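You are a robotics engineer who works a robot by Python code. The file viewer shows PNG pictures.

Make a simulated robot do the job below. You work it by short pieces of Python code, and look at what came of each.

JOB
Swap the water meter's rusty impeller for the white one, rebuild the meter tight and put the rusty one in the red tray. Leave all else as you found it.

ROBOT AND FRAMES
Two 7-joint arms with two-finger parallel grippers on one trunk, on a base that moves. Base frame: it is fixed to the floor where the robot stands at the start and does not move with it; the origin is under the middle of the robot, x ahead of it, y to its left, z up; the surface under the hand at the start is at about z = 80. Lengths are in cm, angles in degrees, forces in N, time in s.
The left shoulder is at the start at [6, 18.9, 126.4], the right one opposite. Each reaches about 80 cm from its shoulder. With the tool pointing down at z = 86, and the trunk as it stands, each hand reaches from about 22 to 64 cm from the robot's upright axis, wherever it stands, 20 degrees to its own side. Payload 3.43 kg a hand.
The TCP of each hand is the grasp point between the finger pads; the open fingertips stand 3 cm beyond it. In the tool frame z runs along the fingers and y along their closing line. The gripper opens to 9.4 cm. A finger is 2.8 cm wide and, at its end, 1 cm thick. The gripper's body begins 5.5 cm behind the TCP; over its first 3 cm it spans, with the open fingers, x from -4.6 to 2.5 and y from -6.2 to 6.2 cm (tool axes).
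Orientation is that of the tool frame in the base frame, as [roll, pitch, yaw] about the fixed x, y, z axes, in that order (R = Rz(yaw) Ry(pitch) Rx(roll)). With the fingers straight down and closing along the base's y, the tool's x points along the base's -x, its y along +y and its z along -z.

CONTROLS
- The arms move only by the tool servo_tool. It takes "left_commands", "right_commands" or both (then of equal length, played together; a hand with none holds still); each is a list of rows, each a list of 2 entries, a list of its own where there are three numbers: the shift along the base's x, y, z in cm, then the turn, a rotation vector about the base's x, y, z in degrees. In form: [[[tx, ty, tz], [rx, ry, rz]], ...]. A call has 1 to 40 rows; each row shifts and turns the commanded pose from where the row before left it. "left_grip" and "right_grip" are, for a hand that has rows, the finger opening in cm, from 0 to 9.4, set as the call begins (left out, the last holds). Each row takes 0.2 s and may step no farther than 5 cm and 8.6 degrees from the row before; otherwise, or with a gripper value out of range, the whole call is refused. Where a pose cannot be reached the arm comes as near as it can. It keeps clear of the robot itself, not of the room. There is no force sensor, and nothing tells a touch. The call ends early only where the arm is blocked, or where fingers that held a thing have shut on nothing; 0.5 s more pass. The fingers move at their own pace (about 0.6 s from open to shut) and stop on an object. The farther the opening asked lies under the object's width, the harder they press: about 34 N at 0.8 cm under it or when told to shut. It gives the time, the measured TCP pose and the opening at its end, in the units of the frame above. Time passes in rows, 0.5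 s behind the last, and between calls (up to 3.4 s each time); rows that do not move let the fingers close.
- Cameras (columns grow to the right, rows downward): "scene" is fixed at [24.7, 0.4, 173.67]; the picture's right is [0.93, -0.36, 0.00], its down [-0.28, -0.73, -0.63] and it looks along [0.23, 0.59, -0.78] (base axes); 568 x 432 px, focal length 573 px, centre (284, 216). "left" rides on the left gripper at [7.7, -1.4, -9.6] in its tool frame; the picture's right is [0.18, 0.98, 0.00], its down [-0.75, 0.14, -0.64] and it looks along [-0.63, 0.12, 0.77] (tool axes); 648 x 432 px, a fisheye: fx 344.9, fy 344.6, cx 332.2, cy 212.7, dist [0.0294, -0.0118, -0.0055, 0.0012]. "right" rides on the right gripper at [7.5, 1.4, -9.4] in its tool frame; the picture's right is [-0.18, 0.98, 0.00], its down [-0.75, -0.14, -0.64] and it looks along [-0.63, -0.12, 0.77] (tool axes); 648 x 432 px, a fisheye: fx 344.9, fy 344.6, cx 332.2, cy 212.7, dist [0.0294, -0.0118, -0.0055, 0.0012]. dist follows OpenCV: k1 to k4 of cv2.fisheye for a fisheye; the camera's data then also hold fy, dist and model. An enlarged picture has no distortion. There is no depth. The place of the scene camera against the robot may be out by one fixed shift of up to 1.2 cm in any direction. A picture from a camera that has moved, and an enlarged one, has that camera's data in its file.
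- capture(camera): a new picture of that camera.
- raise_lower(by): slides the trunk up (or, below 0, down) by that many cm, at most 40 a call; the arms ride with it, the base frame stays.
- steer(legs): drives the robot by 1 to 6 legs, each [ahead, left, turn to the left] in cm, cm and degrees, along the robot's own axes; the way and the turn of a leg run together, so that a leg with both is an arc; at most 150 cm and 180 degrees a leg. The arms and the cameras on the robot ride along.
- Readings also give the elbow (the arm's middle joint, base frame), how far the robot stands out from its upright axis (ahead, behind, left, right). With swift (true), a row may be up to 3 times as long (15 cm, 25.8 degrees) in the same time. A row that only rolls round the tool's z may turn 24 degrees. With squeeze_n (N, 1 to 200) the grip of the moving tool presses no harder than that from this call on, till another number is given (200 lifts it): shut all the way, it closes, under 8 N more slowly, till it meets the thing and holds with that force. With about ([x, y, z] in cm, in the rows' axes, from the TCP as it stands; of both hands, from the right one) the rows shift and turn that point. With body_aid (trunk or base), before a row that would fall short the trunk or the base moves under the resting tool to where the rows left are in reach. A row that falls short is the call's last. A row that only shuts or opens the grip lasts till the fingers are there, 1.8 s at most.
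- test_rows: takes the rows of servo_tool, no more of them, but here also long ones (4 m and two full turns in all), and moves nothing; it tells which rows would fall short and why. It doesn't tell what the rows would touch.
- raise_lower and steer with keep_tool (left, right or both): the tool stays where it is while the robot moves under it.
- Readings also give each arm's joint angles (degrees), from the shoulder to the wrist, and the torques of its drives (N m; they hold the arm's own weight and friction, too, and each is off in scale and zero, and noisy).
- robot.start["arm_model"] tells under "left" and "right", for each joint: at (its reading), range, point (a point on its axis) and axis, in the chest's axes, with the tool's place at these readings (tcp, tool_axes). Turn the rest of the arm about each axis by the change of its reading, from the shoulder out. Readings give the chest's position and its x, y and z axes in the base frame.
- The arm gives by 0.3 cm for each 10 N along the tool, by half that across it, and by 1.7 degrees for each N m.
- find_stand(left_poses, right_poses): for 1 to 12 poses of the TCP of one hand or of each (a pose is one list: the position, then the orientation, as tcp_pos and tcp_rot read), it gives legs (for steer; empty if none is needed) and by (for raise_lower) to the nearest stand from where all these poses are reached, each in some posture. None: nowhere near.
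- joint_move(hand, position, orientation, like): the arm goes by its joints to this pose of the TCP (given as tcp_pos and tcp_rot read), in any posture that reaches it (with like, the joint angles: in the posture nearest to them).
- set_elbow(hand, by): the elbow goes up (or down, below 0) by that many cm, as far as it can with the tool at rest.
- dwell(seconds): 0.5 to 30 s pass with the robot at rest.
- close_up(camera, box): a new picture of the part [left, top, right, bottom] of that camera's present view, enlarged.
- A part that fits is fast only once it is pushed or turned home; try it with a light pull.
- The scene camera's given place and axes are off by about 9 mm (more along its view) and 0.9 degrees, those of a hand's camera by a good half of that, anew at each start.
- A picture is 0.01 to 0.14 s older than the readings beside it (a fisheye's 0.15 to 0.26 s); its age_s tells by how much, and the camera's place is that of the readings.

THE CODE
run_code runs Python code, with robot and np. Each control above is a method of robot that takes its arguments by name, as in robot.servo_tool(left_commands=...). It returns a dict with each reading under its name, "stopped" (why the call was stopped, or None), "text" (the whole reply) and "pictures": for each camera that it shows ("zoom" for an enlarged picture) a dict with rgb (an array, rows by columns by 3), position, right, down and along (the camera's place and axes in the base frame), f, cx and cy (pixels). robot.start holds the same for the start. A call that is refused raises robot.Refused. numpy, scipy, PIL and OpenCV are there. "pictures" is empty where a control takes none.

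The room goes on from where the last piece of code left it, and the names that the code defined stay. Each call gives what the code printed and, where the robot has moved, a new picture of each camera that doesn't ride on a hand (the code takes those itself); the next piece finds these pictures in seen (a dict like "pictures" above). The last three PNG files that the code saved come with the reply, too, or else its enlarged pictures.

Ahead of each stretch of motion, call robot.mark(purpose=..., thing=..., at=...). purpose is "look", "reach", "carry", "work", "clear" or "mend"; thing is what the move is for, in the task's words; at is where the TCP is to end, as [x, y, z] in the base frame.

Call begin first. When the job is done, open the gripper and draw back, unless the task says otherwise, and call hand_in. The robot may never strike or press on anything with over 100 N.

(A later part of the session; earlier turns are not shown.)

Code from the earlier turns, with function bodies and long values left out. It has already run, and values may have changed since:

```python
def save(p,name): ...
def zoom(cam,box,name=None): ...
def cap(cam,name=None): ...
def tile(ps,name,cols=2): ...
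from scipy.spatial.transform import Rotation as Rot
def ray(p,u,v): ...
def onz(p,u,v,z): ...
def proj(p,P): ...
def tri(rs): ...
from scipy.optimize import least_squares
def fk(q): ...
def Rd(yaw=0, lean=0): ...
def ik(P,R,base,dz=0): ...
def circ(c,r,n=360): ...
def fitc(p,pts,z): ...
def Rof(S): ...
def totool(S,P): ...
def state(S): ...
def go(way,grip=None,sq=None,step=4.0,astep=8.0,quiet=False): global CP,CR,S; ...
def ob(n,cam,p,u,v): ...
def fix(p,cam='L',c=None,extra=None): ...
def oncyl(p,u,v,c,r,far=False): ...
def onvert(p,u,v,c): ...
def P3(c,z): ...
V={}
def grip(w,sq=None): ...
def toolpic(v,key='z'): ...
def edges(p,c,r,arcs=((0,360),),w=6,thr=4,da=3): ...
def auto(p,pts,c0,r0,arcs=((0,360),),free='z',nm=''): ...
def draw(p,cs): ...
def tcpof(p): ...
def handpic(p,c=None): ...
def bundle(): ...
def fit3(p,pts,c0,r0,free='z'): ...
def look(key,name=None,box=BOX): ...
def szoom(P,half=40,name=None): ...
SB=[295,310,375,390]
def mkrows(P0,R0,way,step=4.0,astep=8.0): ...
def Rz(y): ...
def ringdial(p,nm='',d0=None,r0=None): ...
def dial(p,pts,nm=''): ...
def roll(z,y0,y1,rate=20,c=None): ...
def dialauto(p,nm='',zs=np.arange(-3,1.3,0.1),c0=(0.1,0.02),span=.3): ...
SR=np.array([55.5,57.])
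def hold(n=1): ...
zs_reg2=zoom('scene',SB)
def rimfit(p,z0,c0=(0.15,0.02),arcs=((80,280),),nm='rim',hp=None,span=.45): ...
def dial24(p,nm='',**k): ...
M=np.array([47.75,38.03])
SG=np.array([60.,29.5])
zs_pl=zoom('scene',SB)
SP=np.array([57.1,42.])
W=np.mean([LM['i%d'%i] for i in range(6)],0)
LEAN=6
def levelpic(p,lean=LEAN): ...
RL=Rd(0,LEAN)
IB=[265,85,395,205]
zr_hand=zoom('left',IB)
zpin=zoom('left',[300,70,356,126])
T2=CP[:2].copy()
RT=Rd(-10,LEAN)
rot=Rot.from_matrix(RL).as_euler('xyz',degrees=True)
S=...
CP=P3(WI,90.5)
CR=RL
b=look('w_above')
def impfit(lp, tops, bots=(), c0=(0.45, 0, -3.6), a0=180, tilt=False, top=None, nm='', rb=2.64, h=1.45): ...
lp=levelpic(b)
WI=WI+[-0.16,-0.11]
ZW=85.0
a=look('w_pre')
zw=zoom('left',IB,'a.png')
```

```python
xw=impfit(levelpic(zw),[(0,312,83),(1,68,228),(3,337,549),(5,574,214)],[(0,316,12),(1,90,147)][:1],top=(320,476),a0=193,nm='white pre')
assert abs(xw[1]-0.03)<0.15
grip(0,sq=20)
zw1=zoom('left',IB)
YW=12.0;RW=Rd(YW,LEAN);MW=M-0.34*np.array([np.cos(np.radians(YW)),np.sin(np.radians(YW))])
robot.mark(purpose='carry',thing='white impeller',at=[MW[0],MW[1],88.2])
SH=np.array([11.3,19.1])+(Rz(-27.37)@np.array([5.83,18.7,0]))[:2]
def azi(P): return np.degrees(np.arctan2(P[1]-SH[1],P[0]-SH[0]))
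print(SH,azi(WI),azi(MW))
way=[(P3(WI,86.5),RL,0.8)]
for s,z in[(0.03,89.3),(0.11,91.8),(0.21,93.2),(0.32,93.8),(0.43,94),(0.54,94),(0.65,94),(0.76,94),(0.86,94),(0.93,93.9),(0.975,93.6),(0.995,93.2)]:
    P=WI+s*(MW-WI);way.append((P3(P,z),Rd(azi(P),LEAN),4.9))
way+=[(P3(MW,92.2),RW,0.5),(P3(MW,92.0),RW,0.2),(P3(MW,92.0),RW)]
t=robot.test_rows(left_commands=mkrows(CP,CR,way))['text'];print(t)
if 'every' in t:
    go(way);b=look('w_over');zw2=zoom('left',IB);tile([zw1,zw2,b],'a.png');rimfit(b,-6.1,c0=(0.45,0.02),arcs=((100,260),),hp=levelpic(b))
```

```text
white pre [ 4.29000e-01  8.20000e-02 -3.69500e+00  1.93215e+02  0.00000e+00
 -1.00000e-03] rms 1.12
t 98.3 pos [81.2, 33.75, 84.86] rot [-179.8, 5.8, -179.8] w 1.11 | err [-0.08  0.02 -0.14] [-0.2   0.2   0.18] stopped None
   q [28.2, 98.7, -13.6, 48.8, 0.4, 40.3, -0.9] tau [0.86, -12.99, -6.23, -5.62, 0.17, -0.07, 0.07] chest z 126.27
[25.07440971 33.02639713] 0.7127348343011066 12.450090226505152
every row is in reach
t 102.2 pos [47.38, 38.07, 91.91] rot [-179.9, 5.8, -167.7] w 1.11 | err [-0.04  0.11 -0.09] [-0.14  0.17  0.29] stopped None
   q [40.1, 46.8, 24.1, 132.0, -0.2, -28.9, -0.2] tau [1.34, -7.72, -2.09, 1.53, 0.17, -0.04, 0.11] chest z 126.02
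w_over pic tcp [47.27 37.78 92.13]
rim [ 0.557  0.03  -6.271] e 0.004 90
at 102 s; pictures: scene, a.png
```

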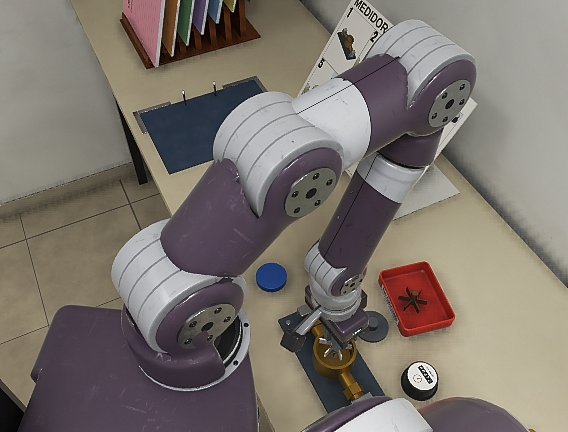

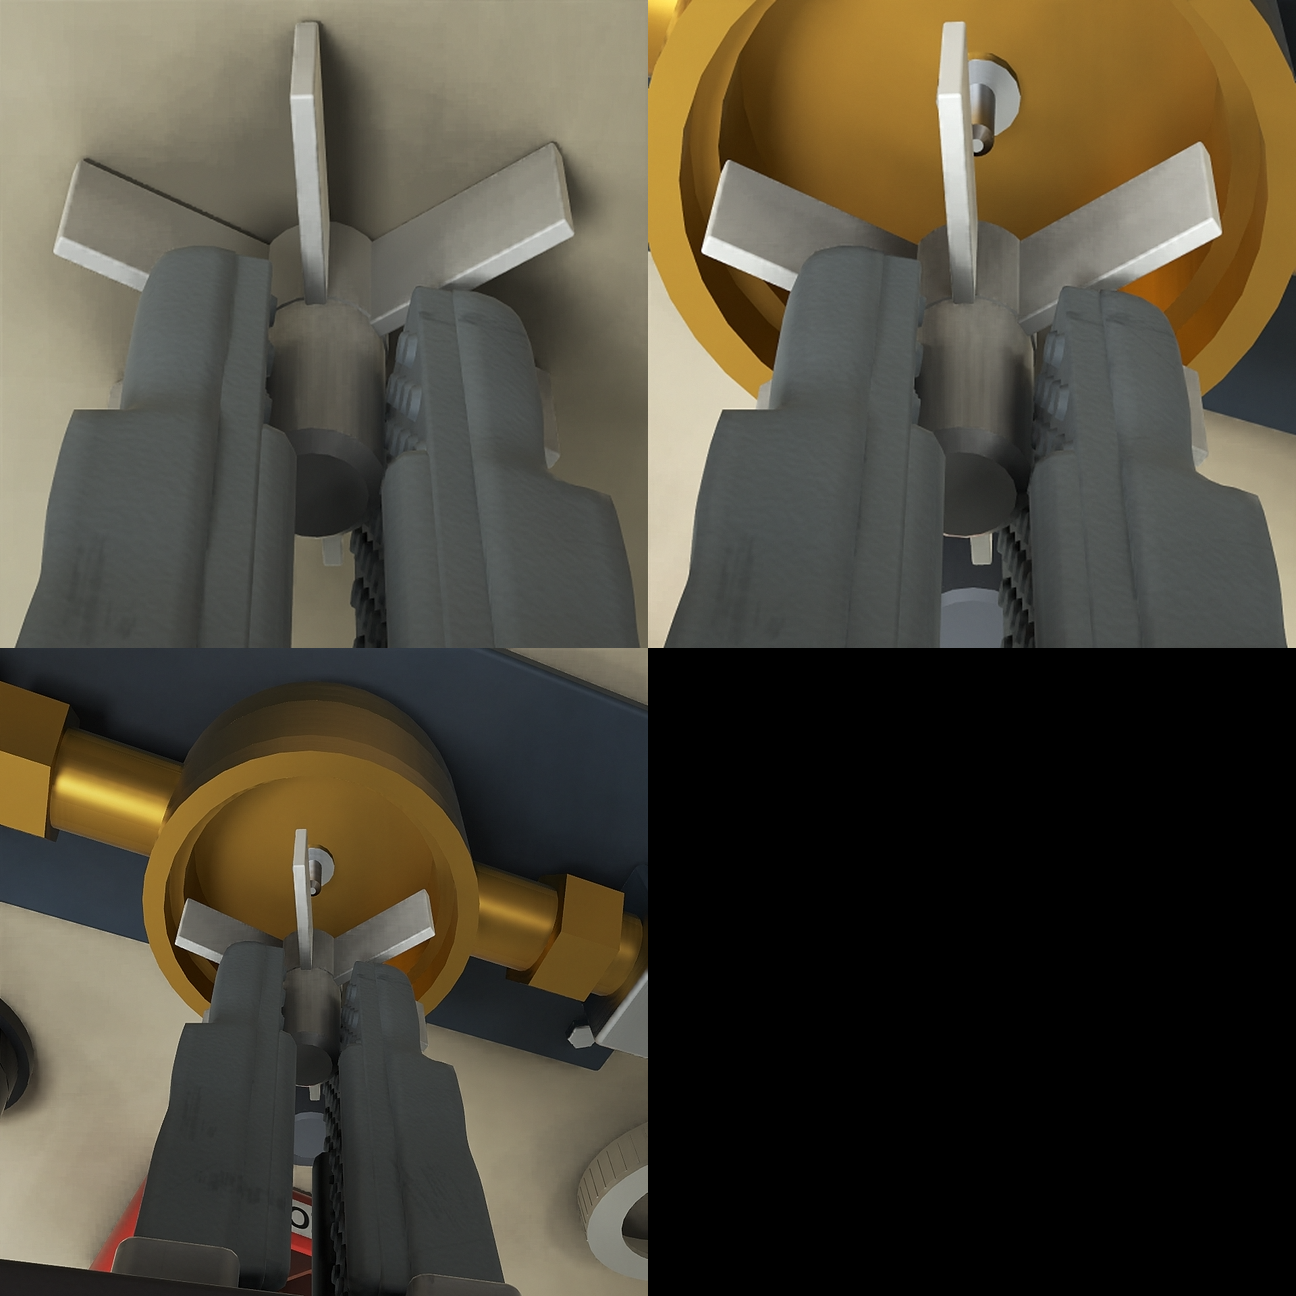

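```python
WT=[(0,302,96),(1,56,245),(3,333,565),(5,571,228)];WB=[(0,307,23),(1,80,161),(5,555,146)]
xw=impfit(levelpic(zw2),WT,WB,a0=193,nm='white in hand');impfit(levelpic(zw2),WT,WB,a0=193,tilt=True,nm='tilt')
print('pin tip',onvert(levelpic(zpin),985-648,322,[0.555,-0.054]),'rim z -7.462; washer',onvert(levelpic(zpin),987-648,257,[0.555,-0.054]))
rc=np.array([0.557,0.03,-6.271]);d=Rz(YW)@np.r_[(rc-xw[:3])[:2],0];print(d)
MW=MW+0.5*d[:2]
go([(P3(MW,89.9),RW,0.45),(P3(MW,89.6),RW,0.15),(P3(MW,89.6),RW)])
b=look('w_in');zw3=zoom('left',IB);tile([b,zw3],'a.png');rc=rimfit(b,-3.8,c0=(0.45,0.02),arcs=((100,260),),hp=levelpic(b));print('off',rc-xw[:3]-[0,0,1.265])
```

```text
white in hand [ 4.09000e-01  2.30000e-02 -3.40300e+00  1.93563e+02 -0.00000e+00
 -0.00000e+00] rms 1.36
tilt [ 4.11000e-01  2.40000e-02 -3.40500e+00  1.93551e+02 -1.40000e-02
 -1.09000e-01] rms 1.35
pin tip [ 0.55552668 -0.05792388 -8.95535057] rim z -7.462; washer [  0.55710128  -0.06981029 -10.09811358]
[0.14299562 0.03719486 0.        ]
t 103.9 pos [47.38, 37.87, 89.54] rot [-179.9, 5.8, -167.7] w 1.11 | err [-0.11 -0.11 -0.06] [-0.14  0.17  0.29] stopped None
   q [40.0, 51.3, 25.4, 128.1, -0.2, -30.8, -0.1] tau [1.01, -7.57, -2.01, 1.12, 0.23, -0.03, 0.14] chest z 126.02
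w_in pic tcp [47.37 37.95 89.67]
rim [ 0.455  0.08  -3.939] e 0.004 96
off [ 0.04531849  0.05670678 -1.80049023]
at 104 s; pictures: scene, a.png
```

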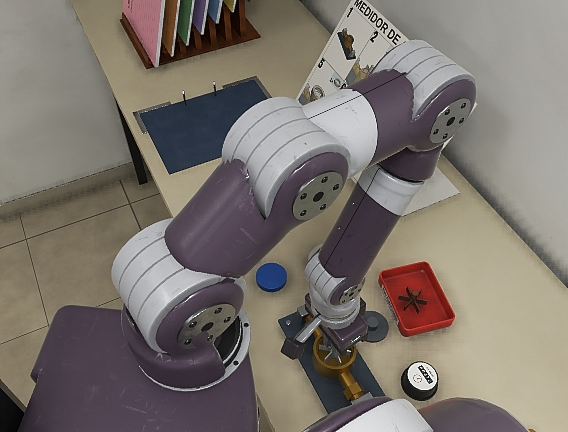

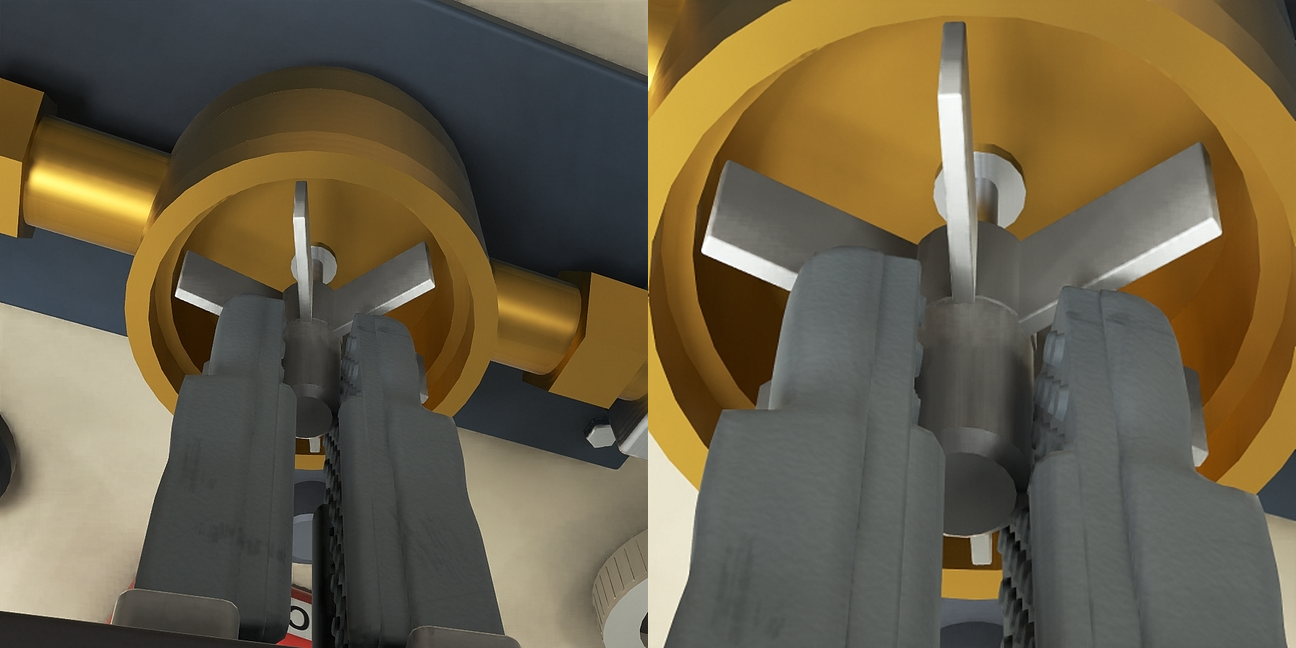

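```python
MW=MW+(Rz(YW)@np.array([0.04,0.05,0]))[:2]
go([(P3(MW,89.4),RW,0.2),(P3(MW,87.88),RW,0.22),(P3(MW,87.88),RW),(P3(MW,87.88),RW)])
b=look('w_seat');zw4=zoom('left',IB);tile([b,zw4],'a.png');rc=rimfit(b,-2.2,c0=(0.45,0.02),arcs=((100,260),),hp=levelpic(b));print('off',rc-xw[:3]-[0,0,1.265])
```

```text
t 106.2 pos [47.44, 38.08, 88.15] rot [-179.9, 5.7, -167.7] w 1.11 | err [-0.08  0.04  0.27] [-0.16  0.27  0.29] stopped None
   q [40.3, 54.3, 26.0, 125.2, -0.2, -31.3, -0.4] tau [1.36, -6.93, -2.4, 0.68, 0.15, -0.13, 0.02] chest z 126.09
w_seat pic tcp [47.36 38.09 88.28]
rim [ 4.430e-01 -1.000e-03 -2.207e+00] e 0.004 97
off [ 0.03371502 -0.0240586  -0.06836057]
at 106 s; pictures: scene, a.png
```

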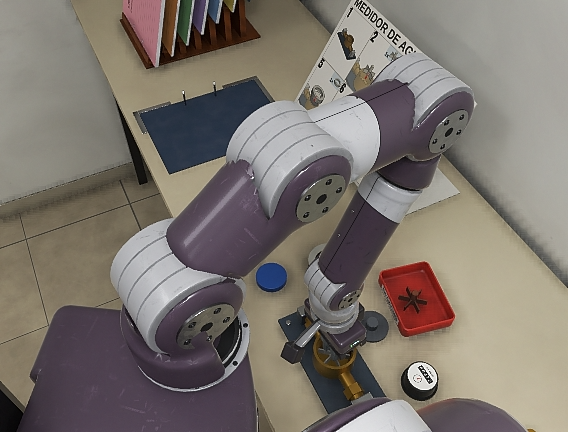

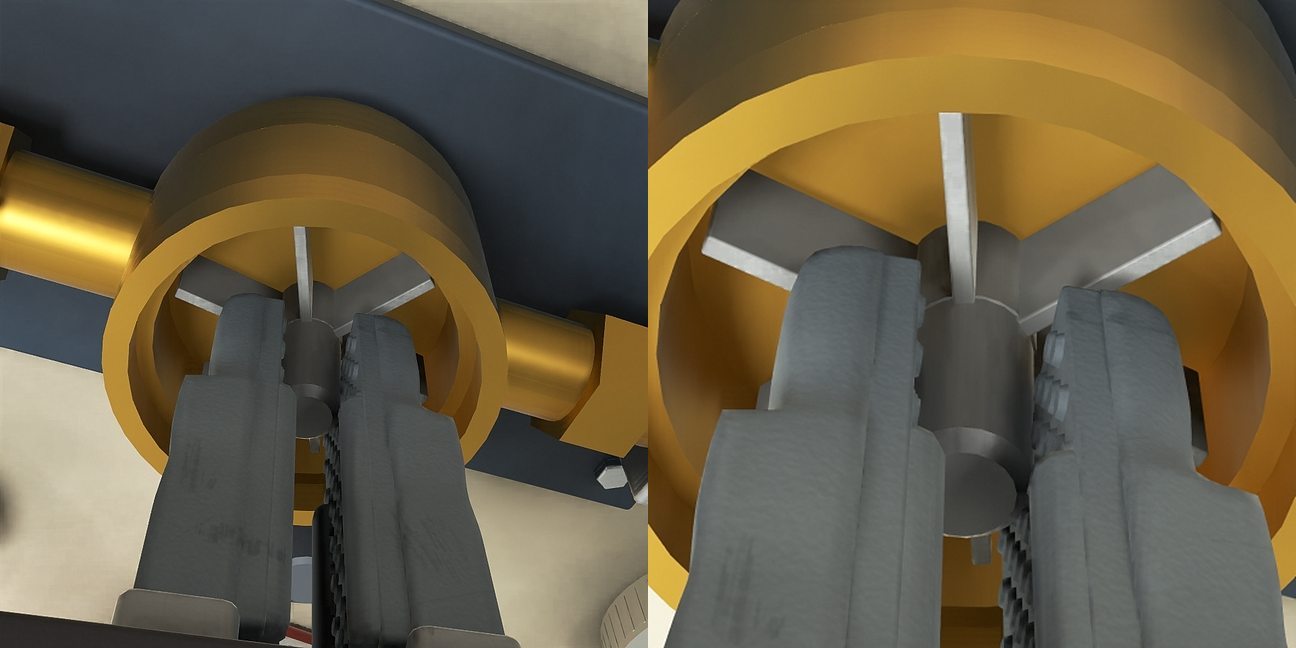

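```python
robot.mark(purpose='clear',thing='white impeller',at=[MW[0],MW[1],91])
go([(P3(MW,88.1),RW)],grip=2.3)
go([(P3(MW,90.8),RW,0.9),(P3(MW,91),RW)])
b=look('w_done');zw5=zoom('left',IB);zs=zoom('scene',SB);tile([b,zw5],'a.png');rc=rimfit(b,-5,c0=(0.45,0.02),arcs=((100,260),),hp=levelpic(b))
```

```text
t 107.0 pos [47.41, 38.05, 88.16] rot [-179.9, 5.7, -168.1] w 2.28 | err [-0.11  0.01  0.06] [-0.16  0.27 -0.11] stopped None
   q [40.2, 54.2, 26.1, 125.4, -0.3, -31.4, -0.8] tau [1.13, -7.48, -1.67, 1.69, 0.12, 0.0, 0.05] chest z 125.94
t 108.1 pos [47.51, 38.13, 90.86] rot [-179.9, 5.7, -168.1] w 2.28 | err [-0.01  0.09 -0.14] [-0.16  0.27 -0.11] stopped None
   q [40.5, 48.5, 25.1, 129.8, -0.4, -29.1, -1.0] tau [1.22, -7.15, -2.37, 1.23, 0.23, 0.06, 0.02] chest z 125.94
w_done pic tcp [47.48 38.21 91.12]
rim [ 0.432 -0.027 -4.986] e 0.004 97
at 108 s; pictures: scene, a.png
```

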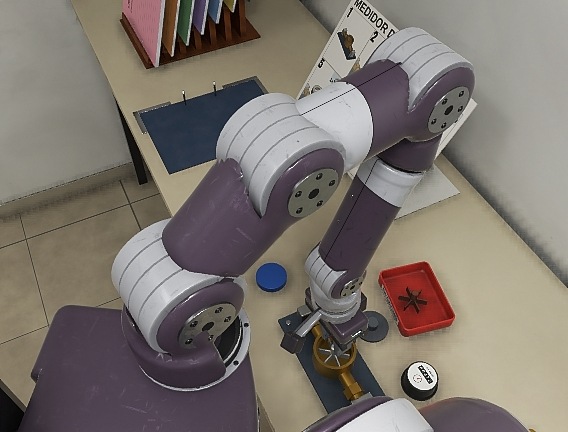

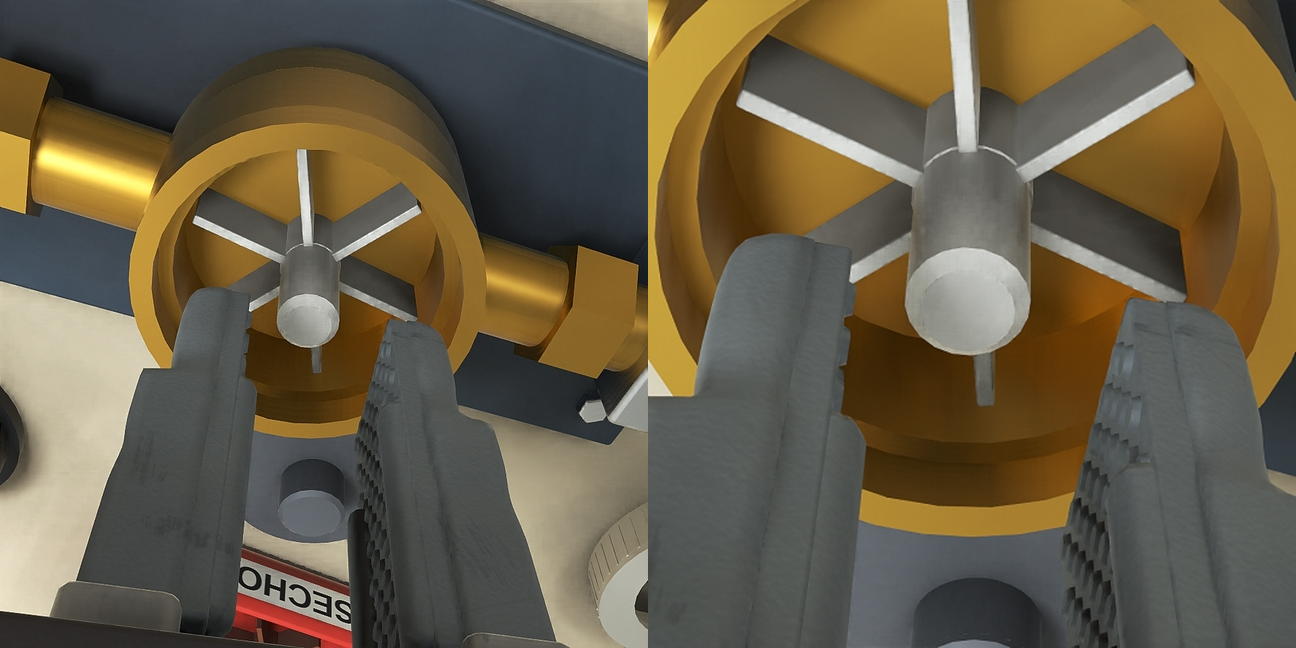

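```python
x=impfit(levelpic(zw5),[(1,739-648,98),(3,986-648,404),(4,1185-648,299),(5,1191-648,76)],top=(966-648,310),c0=(.43,0,-6.2),a0=193,tilt=True,nm='white seated');print(x[:3]-rc)
assert abs(x[2]-rc[2]+1.265)<0.1
robot.mark(purpose='reach',thing='sealing plate',at=[57.1,42,83.95])
way=[(P3((50.5,39.2),91.6),Rd(10,1),3.3),(P3((55,41.1),90.3),Rd(2),2.7),(P3((56.8,41.9),88),Rd(0),1.7),(P3(SP,86.3),Rd(0),0.9),(P3(SP,84.25),Rd(0),0.7),(P3(SP,83.95),Rd(0),0.3),(P3(SP,83.95),Rd(0))]
t=robot.test_rows(left_commands=mkrows(CP,CR,way))['text'];print(t);assert 'every' in t
go(way,grip=3.8)
a=look('pl2_pre');zs_w=zoom('scene',SB);tile([a,zs_w],'a.png')
auto(handpic(a),[(305,189),(200,228),(420,233)],[0.2,0,-3.8],3.08,((125,240),),nm='plate bottom')
```

```text
white seated [ 3.79000e-01 -9.00000e-03 -6.17200e+00  1.94426e+02  7.50000e-02
  1.43000e-01] rms 0.65
[-0.05320724  0.01794865 -1.18584108]
every row is in reach
t 110.6 pos [56.94, 42.02, 83.99] rot [-179.9, -0.3, -179.9] w 3.84 | err [-0.16  0.02  0.04] [-0.1  0.3  0.1] stopped None
   q [43.1, 65.7, 14.5, 102.5, -1.7, -2.5, -13.9] tau [1.48, -9.71, -3.43, -0.77, 0.16, 0.06, 0.06] chest z 125.97
pl2_pre pic tcp [57.   42.02 84.11]
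plate bottom c [ 0.325  0.078 -3.989] r 3.08 e 0.003 n 34
at 111 s; pictures: scene, a.png
```

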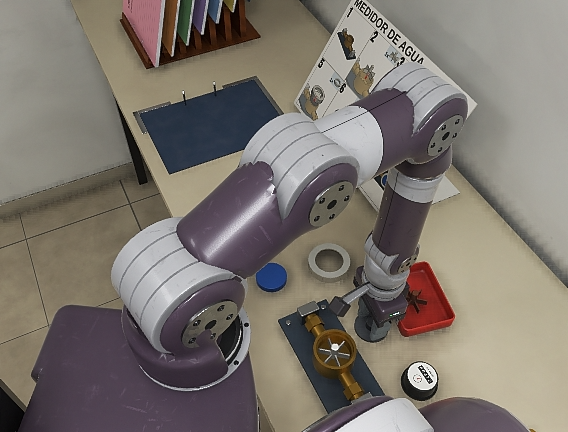

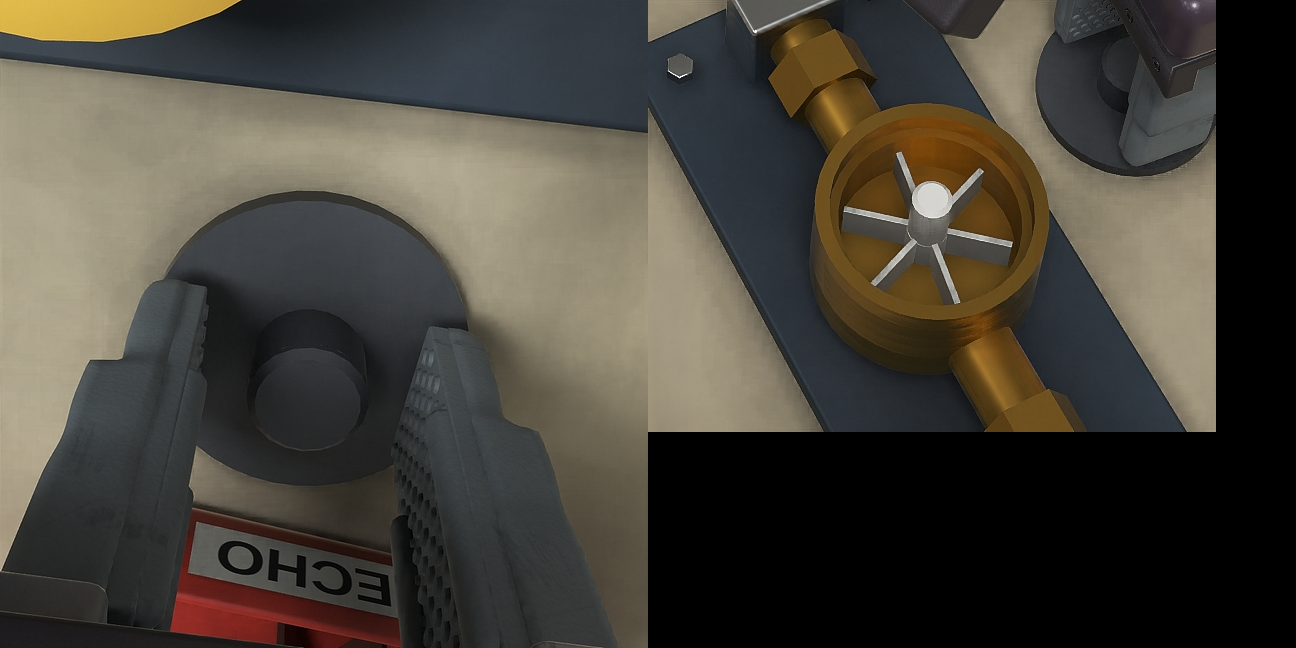

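```python
G=SP+[0.09,0.04]
go([(P3(G,83.85),Rd(0))]*3,grip=0,sq=25)
a=look('pl2_grip')
def platefit(p,nm='plate'): return auto(handpic(p),[(305,189),(200,228),(420,233)],[0.2,0,-3.8],3.08,((125,240),),nm=nm)[0]
platefit(a)
robot.mark(purpose='carry',thing='sealing plate',at=[47.75,38.03,88.9])
way=[(P3(G,85.3),Rd(0),0.8),(P3((56.8,41.9),89),Rd(0),2),(P3((55,41.1),91.8),Rd(0),1.8),(P3((51,39.4),92.6),Rd(0),2.3),(P3((48.5,38.35),92.3),Rd(0),1.4),(P3(M,91.7),Rd(0),0.55),(P3(M,91.1),Rd(0),0.2),(P3(M,91.1),Rd(0))]
go(way)
b=look('pl2_over');tile([a,b],'a.png');pc=platefit(b);rc=rimfit(b,-5.2,arcs=((110,250),));print(rc-pc)
print('reference when seated: rim [0.216 0.1 -3.065], plate [0.222 0.011 -3.734]')
```

```text
t 111.7 pos [57.09, 41.9, 83.82] rot [-179.9, 0.0, -179.8] w 2.1 | err [-0.1  -0.14 -0.03] [-0.1 -0.   0.2] stopped None
   q [43.2, 65.8, 14.7, 102.4, -1.9, -3.0, -13.7] tau [1.59, -9.97, -3.92, -1.48, 0.23, 0.04, 0.1] chest z 125.97
pl2_grip pic tcp [56.99 42.03 83.97]
plate c [ 0.23   0.019 -3.643] r 3.08 e 0.003 n 32
t 115.2 pos [47.59, 37.95, 91.11] rot [-179.9, 0.0, -179.8] w 2.1 | err [-0.16 -0.08  0.01] [-0.1 -0.   0.2] stopped None
   q [40.0, 47.4, 24.1, 126.7, -0.3, -18.2, -12.1] tau [1.65, -7.68, -2.49, 0.75, 0.17, 0.06, 0.01] chest z 125.97
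pl2_over pic tcp [47.51 38.01 91.29]
plate c [ 0.24   0.018 -3.671] r 3.08 e 0.003 n 39
rim [ 0.272  0.1   -5.265] e 0.004 88
[ 0.03137095  0.08211091 -1.5940677 ]
reference when seated: rim [0.216 0.1 -3.065], plate [0.222 0.011 -3.734]
at 115 s; pictures: scene, a.png
```

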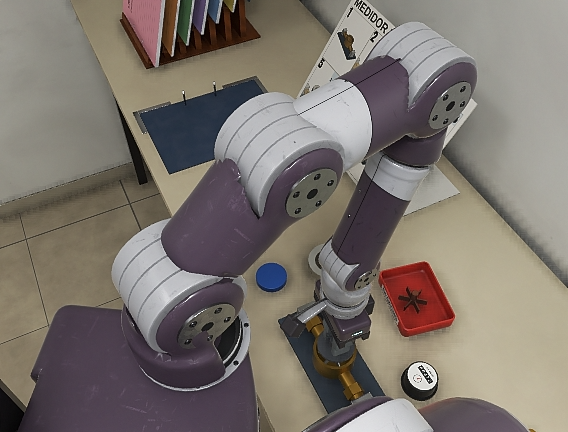

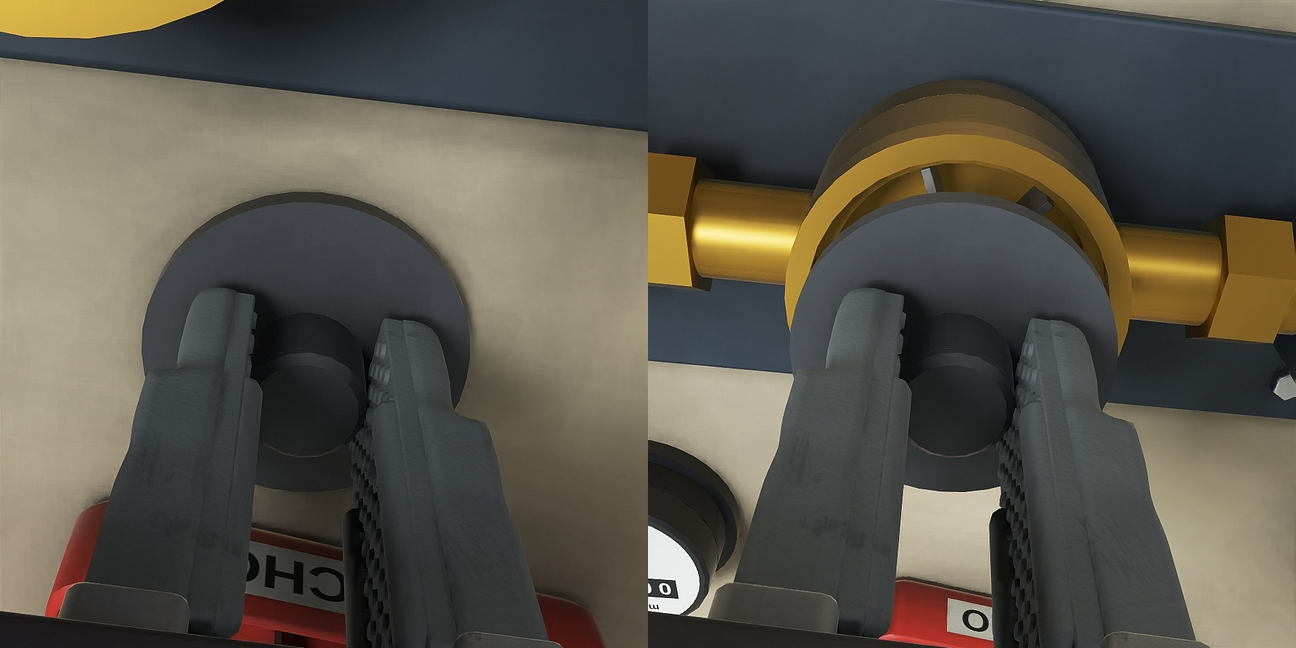

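```python
G=M+[0.03,0.06]
go([(P3(G,90.9),Rd(0),0.2),(P3(G,89.8),Rd(0),0.28),(P3(G,89.8),Rd(0)),(P3(G,89.8),Rd(0))])
a=look('pl2_near');pc=platefit(a);rc=rimfit(a,-3.9,arcs=((110,250),));e=rc-pc;print(e)
if np.linalg.norm(e[:2])<0.1:
    G=G+0.8*e[:2];zt=89.8+e[2]-0.67-0.06
    go([(P3(G,89.7),Rd(0),0.2),(P3(G,zt),Rd(0),0.2),(P3(G,zt),Rd(0))])
    b=look('pl2_seat');rc=rimfit(b,-3.0,arcs=((110,250),));print(rc-pc);tile([a,b],'a.png')
```

```text
t 116.9 pos [47.79, 38.08, 89.83] rot [-179.9, 0.0, -179.8] w 2.1 | err [ 0.01 -0.01  0.03] [-0.1 -0.   0.2] stopped None
   q [40.3, 49.9, 24.7, 124.5, -0.3, -19.1, -12.4] tau [1.31, -8.08, -2.56, 1.24, 0.28, 0.14, -0.01] chest z 125.97
pl2_near pic tcp [47.61 38.1  89.83]
plate c [ 0.245  0.019 -3.682] r 3.08 e 0.004 n 39
rim [ 0.17   0.007 -3.895] e 0.004 92
[-0.07524124 -0.01209502 -0.21315515]
t 118.4 pos [47.56, 38.05, 88.86] rot [-179.9, 0.0, -179.8] w 2.1 | err [-0.16 -0.03  0.  ] [-0.1 -0.   0.2] stopped None
   q [40.1, 51.6, 25.3, 123.1, -0.3, -20.0, -12.2] tau [1.07, -7.63, -2.16, 1.24, 0.25, 0.08, 0.05] chest z 125.97
pl2_seat pic tcp [47.64 38.08 88.94]
rim [ 0.246  0.045 -3.111] e 0.004 93
[3.55174512e-04 2.58836231e-02 5.71382427e-01]
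at 118 s; pictures: scene, a.png
```

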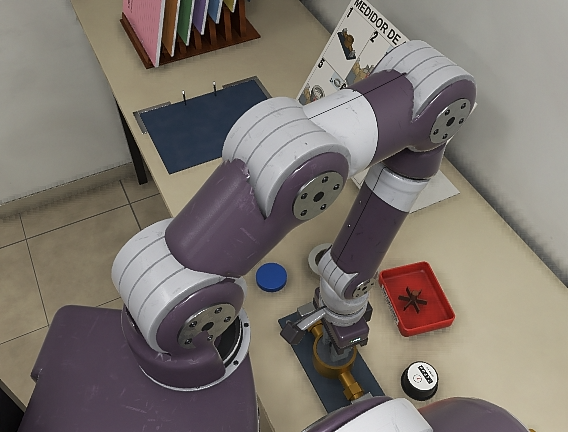

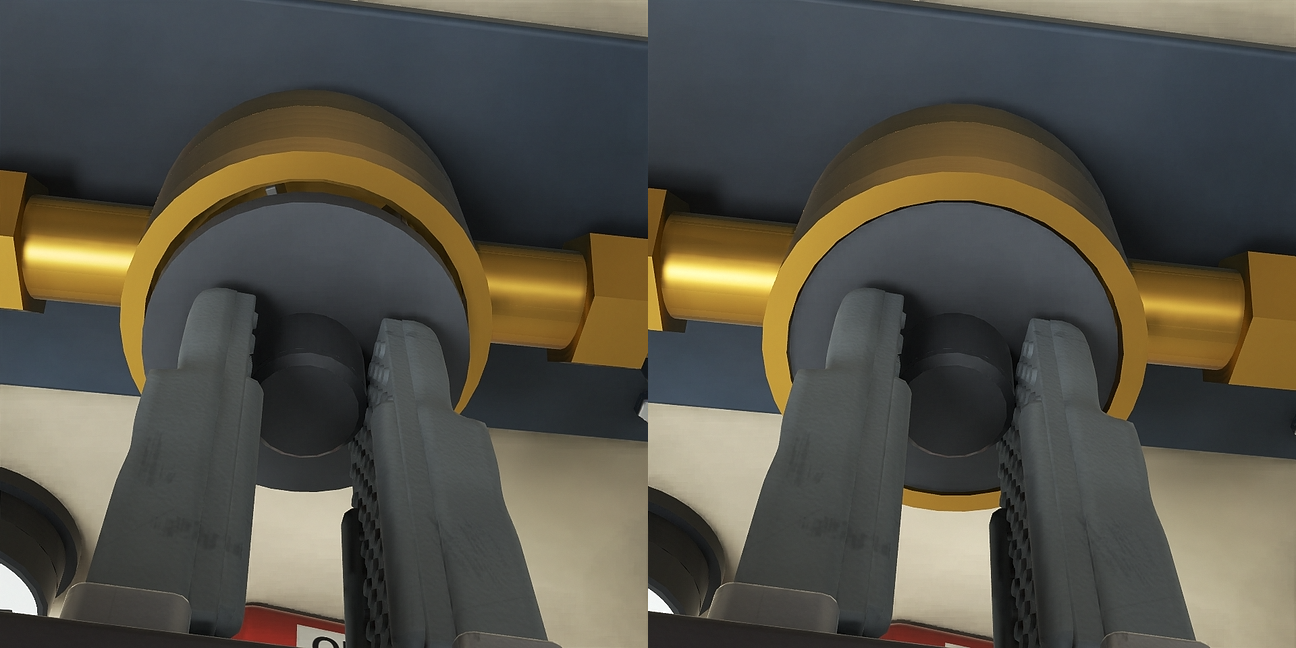

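```python
go([(P3(G,88.68),Rd(0)),(P3(G,88.68),Rd(0))])
b=look('pl2_seat2');rc=rimfit(b,-3.0,arcs=((110,250),));print(rc-pc)
robot.mark(purpose='clear',thing='sealing plate',at=[G[0],G[1],91.5])
go([(P3(G,88.85),Rd(0))],grip=3.1)
go([(P3(G,91.5),Rd(0),1.4)],quiet=True)
a=look('pl2_done')
robot.mark(purpose='reach',thing='meter register',at=[60,29.5,84.55])
way=[(P3((51,36),92.5),Rd(0)),(P3((56.5,32),91.5),Rd(0),3.5),(P3((59.4,29.95),89.2),Rd(0),2.2),(P3(SG,87.4),Rd(0),1),(P3(SG,84.85),Rd(0),0.9),(P3(SG,84.55),Rd(0),0.3),(P3(SG,84.55),Rd(0))]
go(way,grip=7.2)
c=look('reg2_pre');dial24(c,zs=np.arange(-2,-.6,.1));zs_p2=zoom('scene',SB);tile([a,c,zs_pl,zs_p2],'a.png')
```

```text
t 118.9 pos [47.56, 38.1, 88.83] rot [-179.8, 0.0, -179.8] w 2.1 | err [-0.16  0.02  0.15] [-0.2 -0.   0.2] stopped None
   q [40.3, 51.7, 25.2, 122.9, -0.5, -19.8, -12.3] tau [1.49, -6.91, -2.09, 0.42, 0.24, 0.12, 0.04] chest z 125.88
pl2_seat2 pic tcp [47.64 38.12 88.92]
rim [ 0.257  0.044 -2.948] e 0.004 93
[0.01183174 0.02525619 0.73432337]
t 119.5 pos [47.57, 38.09, 88.81] rot [-179.8, -0.1, -179.8] w 3.12 | err [-0.15  0.01 -0.04] [-0.2  0.1  0.2] stopped None
   q [40.2, 51.6, 25.2, 123.0, -0.5, -19.8, -12.2] tau [1.03, -8.13, -2.39, 1.13, 0.27, 0.03, 0.04] chest z 125.98
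pl2_done pic tcp [47.74 37.94 91.71]
t 123.0 pos [59.94, 29.48, 84.59] rot [179.8, -0.2, -179.8] w 7.2 | err [-0.06 -0.02  0.04] [0.2 0.2 0.2] stopped None
   q [21.4, 65.2, 13.8, 99.9, -8.1, 1.1, 14.2] tau [1.08, -9.94, -3.53, -1.21, 0.12, 0.04, 0.1] chest z 125.96
reg2_pre pic tcp [59.87 29.54 84.77]
 dial [ 0.281  0.01  -1.647]
at 123 s; pictures: scene, a.png
```

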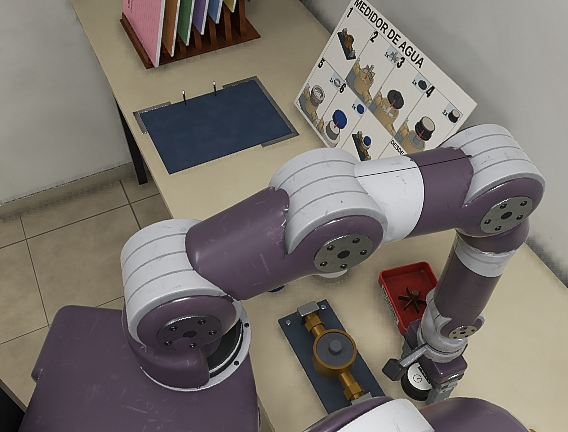

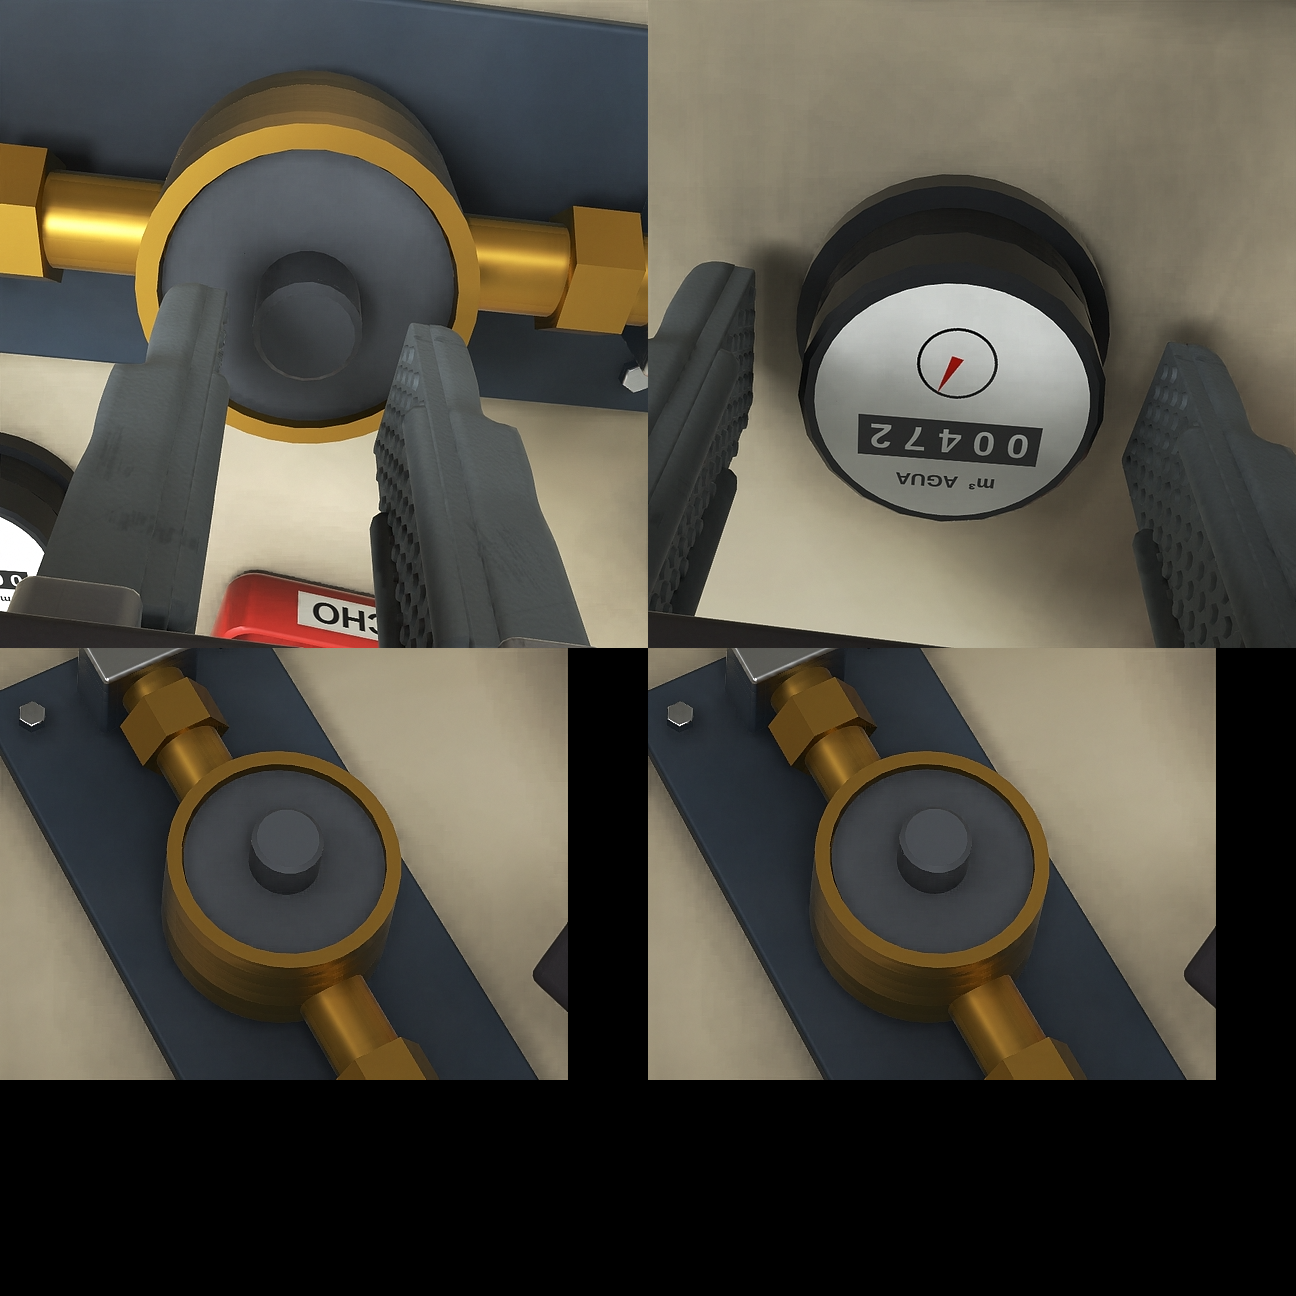

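```python
G=SG+[0.09,0.0]
go([(P3(G,84.48),Rd(0))]*4,grip=0,sq=30)
a=look('reg2_grip');dial24(a,zs=np.arange(-2,-.6,.1))
robot.mark(purpose='carry',thing='meter register',at=[47.77,38.07,90.0])
G2=M+[0.03,0.04]
way=[(P3(G,86),Rd(0),0.8),(P3((59.6,29.8),90),Rd(0),2.1),(P3((57,31.6),93),Rd(0),2.3),(P3((52,35.1),93.8),Rd(0),3.1),(P3((48.6,37.5),93.4),Rd(0),1.5),(P3(G2,92.8),Rd(0),0.6),(P3(G2,92.2),Rd(0),0.2),(P3(G2,92.2),Rd(0))]
go(way)
b=look('reg2_over');tile([a,b],'a.png');dc=dial24(b,zs=np.arange(-2,-.6,.1));rc=rimfit(b,-6.3,arcs=((110,250),));print(rc-dc+[0,0,2.725])
```

```text
t 123.9 pos [60.05, 29.5, 84.57] rot [179.8, -0.3, -179.8] w 5.3 | err [-0.04  0.    0.09] [0.2 0.3 0.2] stopped None
   q [21.5, 66.0, 12.3, 100.4, -6.5, 1.3, 12.5] tau [0.67, -9.84, -3.46, -1.58, 0.14, 0.19, 0.09] chest z 125.96
reg2_grip pic tcp [60.01 29.52 84.75]
 dial [ 0.092  0.021 -1.529]
t 127.4 pos [47.79, 38.04, 92.39] rot [179.9, -0.1, -179.9] w 5.3 | err [ 0.01 -0.03  0.19] [0.1 0.1 0.1] stopped None
   q [40.0, 44.3, 24.4, 127.7, 0.2, -16.5, -12.7] tau [1.13, -7.39, -2.41, 0.71, 0.17, 0.07, 0.08] chest z 125.99
reg2_over pic tcp [47.67 38.05 92.49]
 dial [ 0.092  0.02  -1.529]
rim [ 0.065 -0.05  -6.634] e 0.004 93
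[-0.02683422 -0.07050222 -2.3803225 ]
at 127 s; pictures: scene, a.png
```

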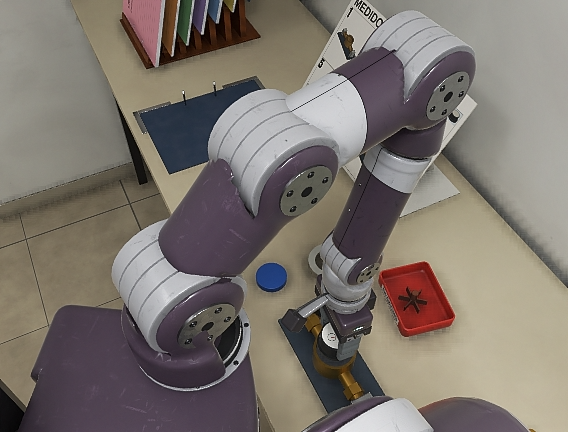

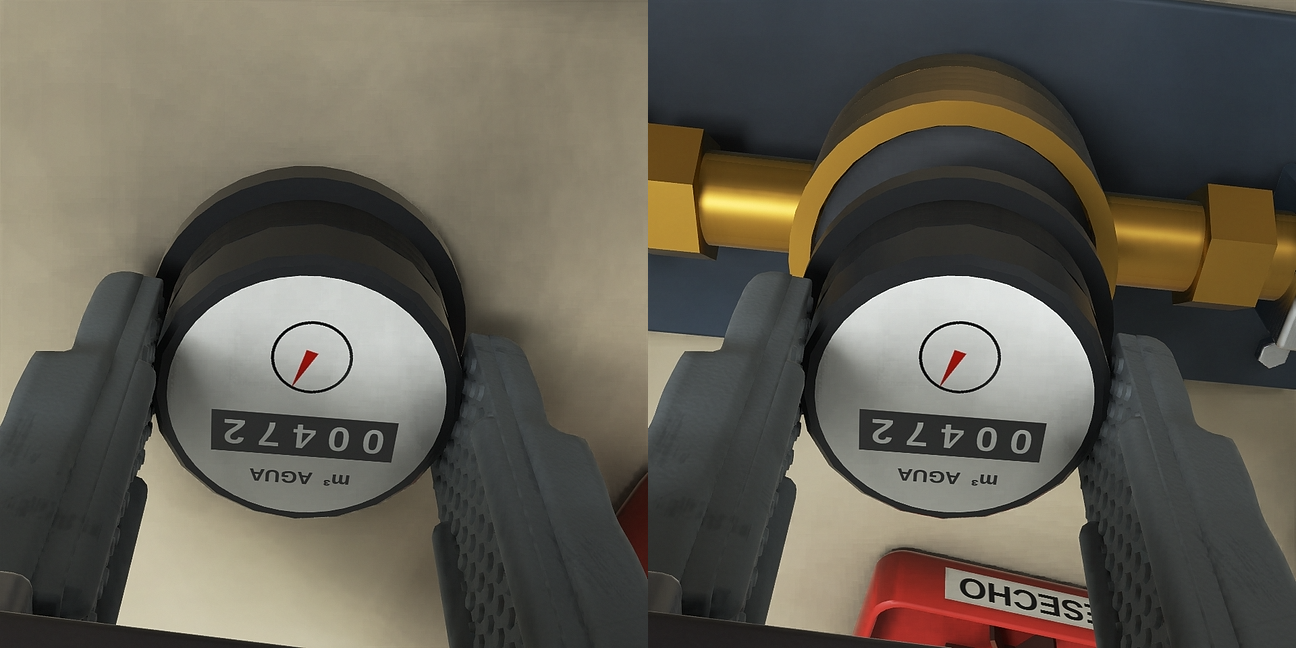

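```python
G=G2+[-0.02,-0.04]
go([(P3(G,90.75),Rd(0),0.37),(P3(G,90.55),Rd(0)),(P3(G,90.55),Rd(0)),(P3(G,90.55),Rd(0))])
a=look('reg2_near');dc=dial24(a,zs=np.arange(-2,-.6,.1));rc=rimfit(a,-4.85,arcs=((110,250),));e=rc-dc+[0,0,2.725];print(e)
if np.linalg.norm(e[:2])<0.12:
    G=G+0.8*e[:2];zt=90.55+e[2]-0.15
    go([(P3(G,90.45),Rd(0),0.2),(P3(G,zt),Rd(0),0.2),(P3(G,zt),Rd(0))])
    b=look('reg2_seat');dc=dial24(b,zs=np.arange(-2,-.6,.1));rc=rimfit(b,-4.25,arcs=((110,250),));print(rc-dc+[0,0,2.725]);tile([a,b],'a.png')
```

```text
t 128.9 pos [47.65, 38.19, 90.68] rot [179.9, -0.1, -179.9] w 5.27 | err [-0.11  0.16  0.13] [0.1 0.1 0.1] stopped None
   q [40.1, 47.4, 25.5, 125.2, 0.2, -18.2, -12.7] tau [1.05, -7.62, -2.41, 0.74, 0.23, 0.15, 0.05] chest z 125.99
reg2_near pic tcp [47.69 38.   90.86]
 dial [ 0.092  0.032 -1.541]
rim [ 0.16  -0.027 -4.773] e 0.004 92
[ 0.06873051 -0.05929047 -0.50716343]
t 130.0 pos [47.84, 37.95, 90.18] rot [179.7, -0.2, -179.9] w 5.27 | err [ 0.03 -0.03  0.29] [0.3 0.2 0.1] stopped None
   q [39.7, 48.4, 25.7, 124.3, 0.8, -18.5, -12.9] tau [0.52, -6.5, -1.95, 0.66, 0.2, 0.17, 0.04] chest z 126.0
reg2_seat pic tcp [47.64 37.96 90.17]
 dial [ 0.091  0.032 -1.541]
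rim [ 0.12   0.064 -4.303] e 0.004 93
[ 0.02815088  0.03134712 -0.03622437]
at 130 s; pictures: scene, a.png
```

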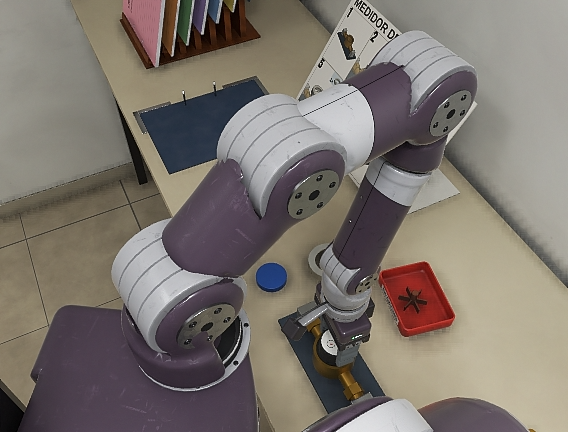

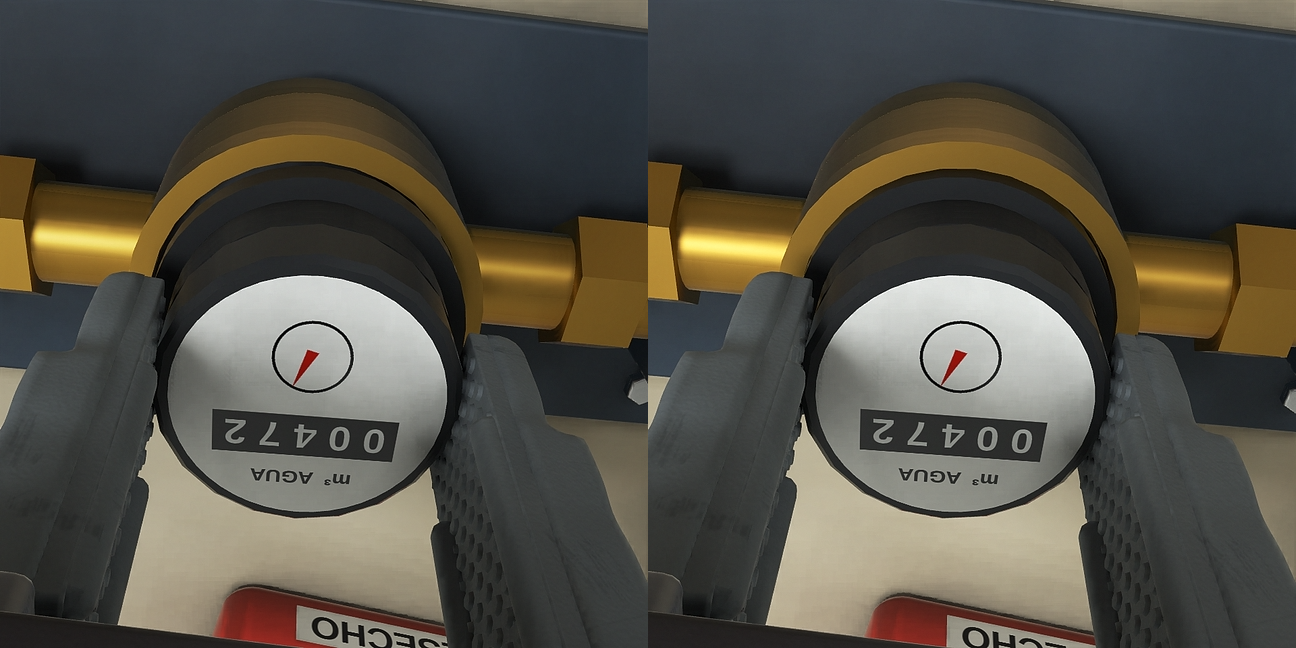

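```python
robot.mark(purpose='clear',thing='meter register',at=[G[0],G[1],93])
go([(P3(G,90.1),Rd(0))],grip=7.5)
b=look('reg2_rel');dc=dial24(b,zs=np.arange(-2,-.6,.1));rc=rimfit(b,-4.25,arcs=((95,265),));e=rc-dc+[0,0,2.725];print(e)
assert abs(e[2])<0.06
G=SR+[0.1,0.02]
robot.mark(purpose='reach',thing='meter ring',at=[G[0],G[1],83.3])
way=[(P3(CP,93),Rd(8),3),(P3((49.5,42.5),94),Rd(30)),(P3((53.5,52),92.5),Rd(62)),(P3((55.2,56.2),89),Rd(84)),(P3(G,86.8),Rd(90),1.2),(P3(G,85.7),Rd(90),0.4),(P3(G,85.7),Rd(90))]
t=robot.test_rows(left_commands=mkrows(CP,CR,way))['text'];print(t);assert 'every' in t
go(way,grip=9.4)
a=look('ring5_above');zs_r2=zoom('scene',SB);tile([b,a,zs_reg2,zs_r2],'a.png')
```

```text
t 130.9 pos [47.72, 37.92, 90.27] rot [179.7, -0.2, -179.9] w 7.46 | err [-0.09 -0.06  0.17] [0.3 0.2 0.1] stopped None
   q [39.5, 48.2, 25.7, 124.4, 0.9, -18.3, -12.9] tau [1.24, -7.79, -2.47, 0.78, 0.19, 0.16, 0.1] chest z 125.99
reg2_rel pic tcp [47.82 37.95 90.49]
 dial [ 0.117  0.256 -1.539]
rim [ 0.097  0.087 -4.113] e 0.005 94
[-0.01999745 -0.16933125  0.15146781]
Traceback (most recent call last):
  File "code62", line 4, in <module>
    assert abs(e[2])<0.06
           ^^^^^^^^^^^^^^
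AssertionError
at 131 s; pictures: scene, 339_zoom.png
```

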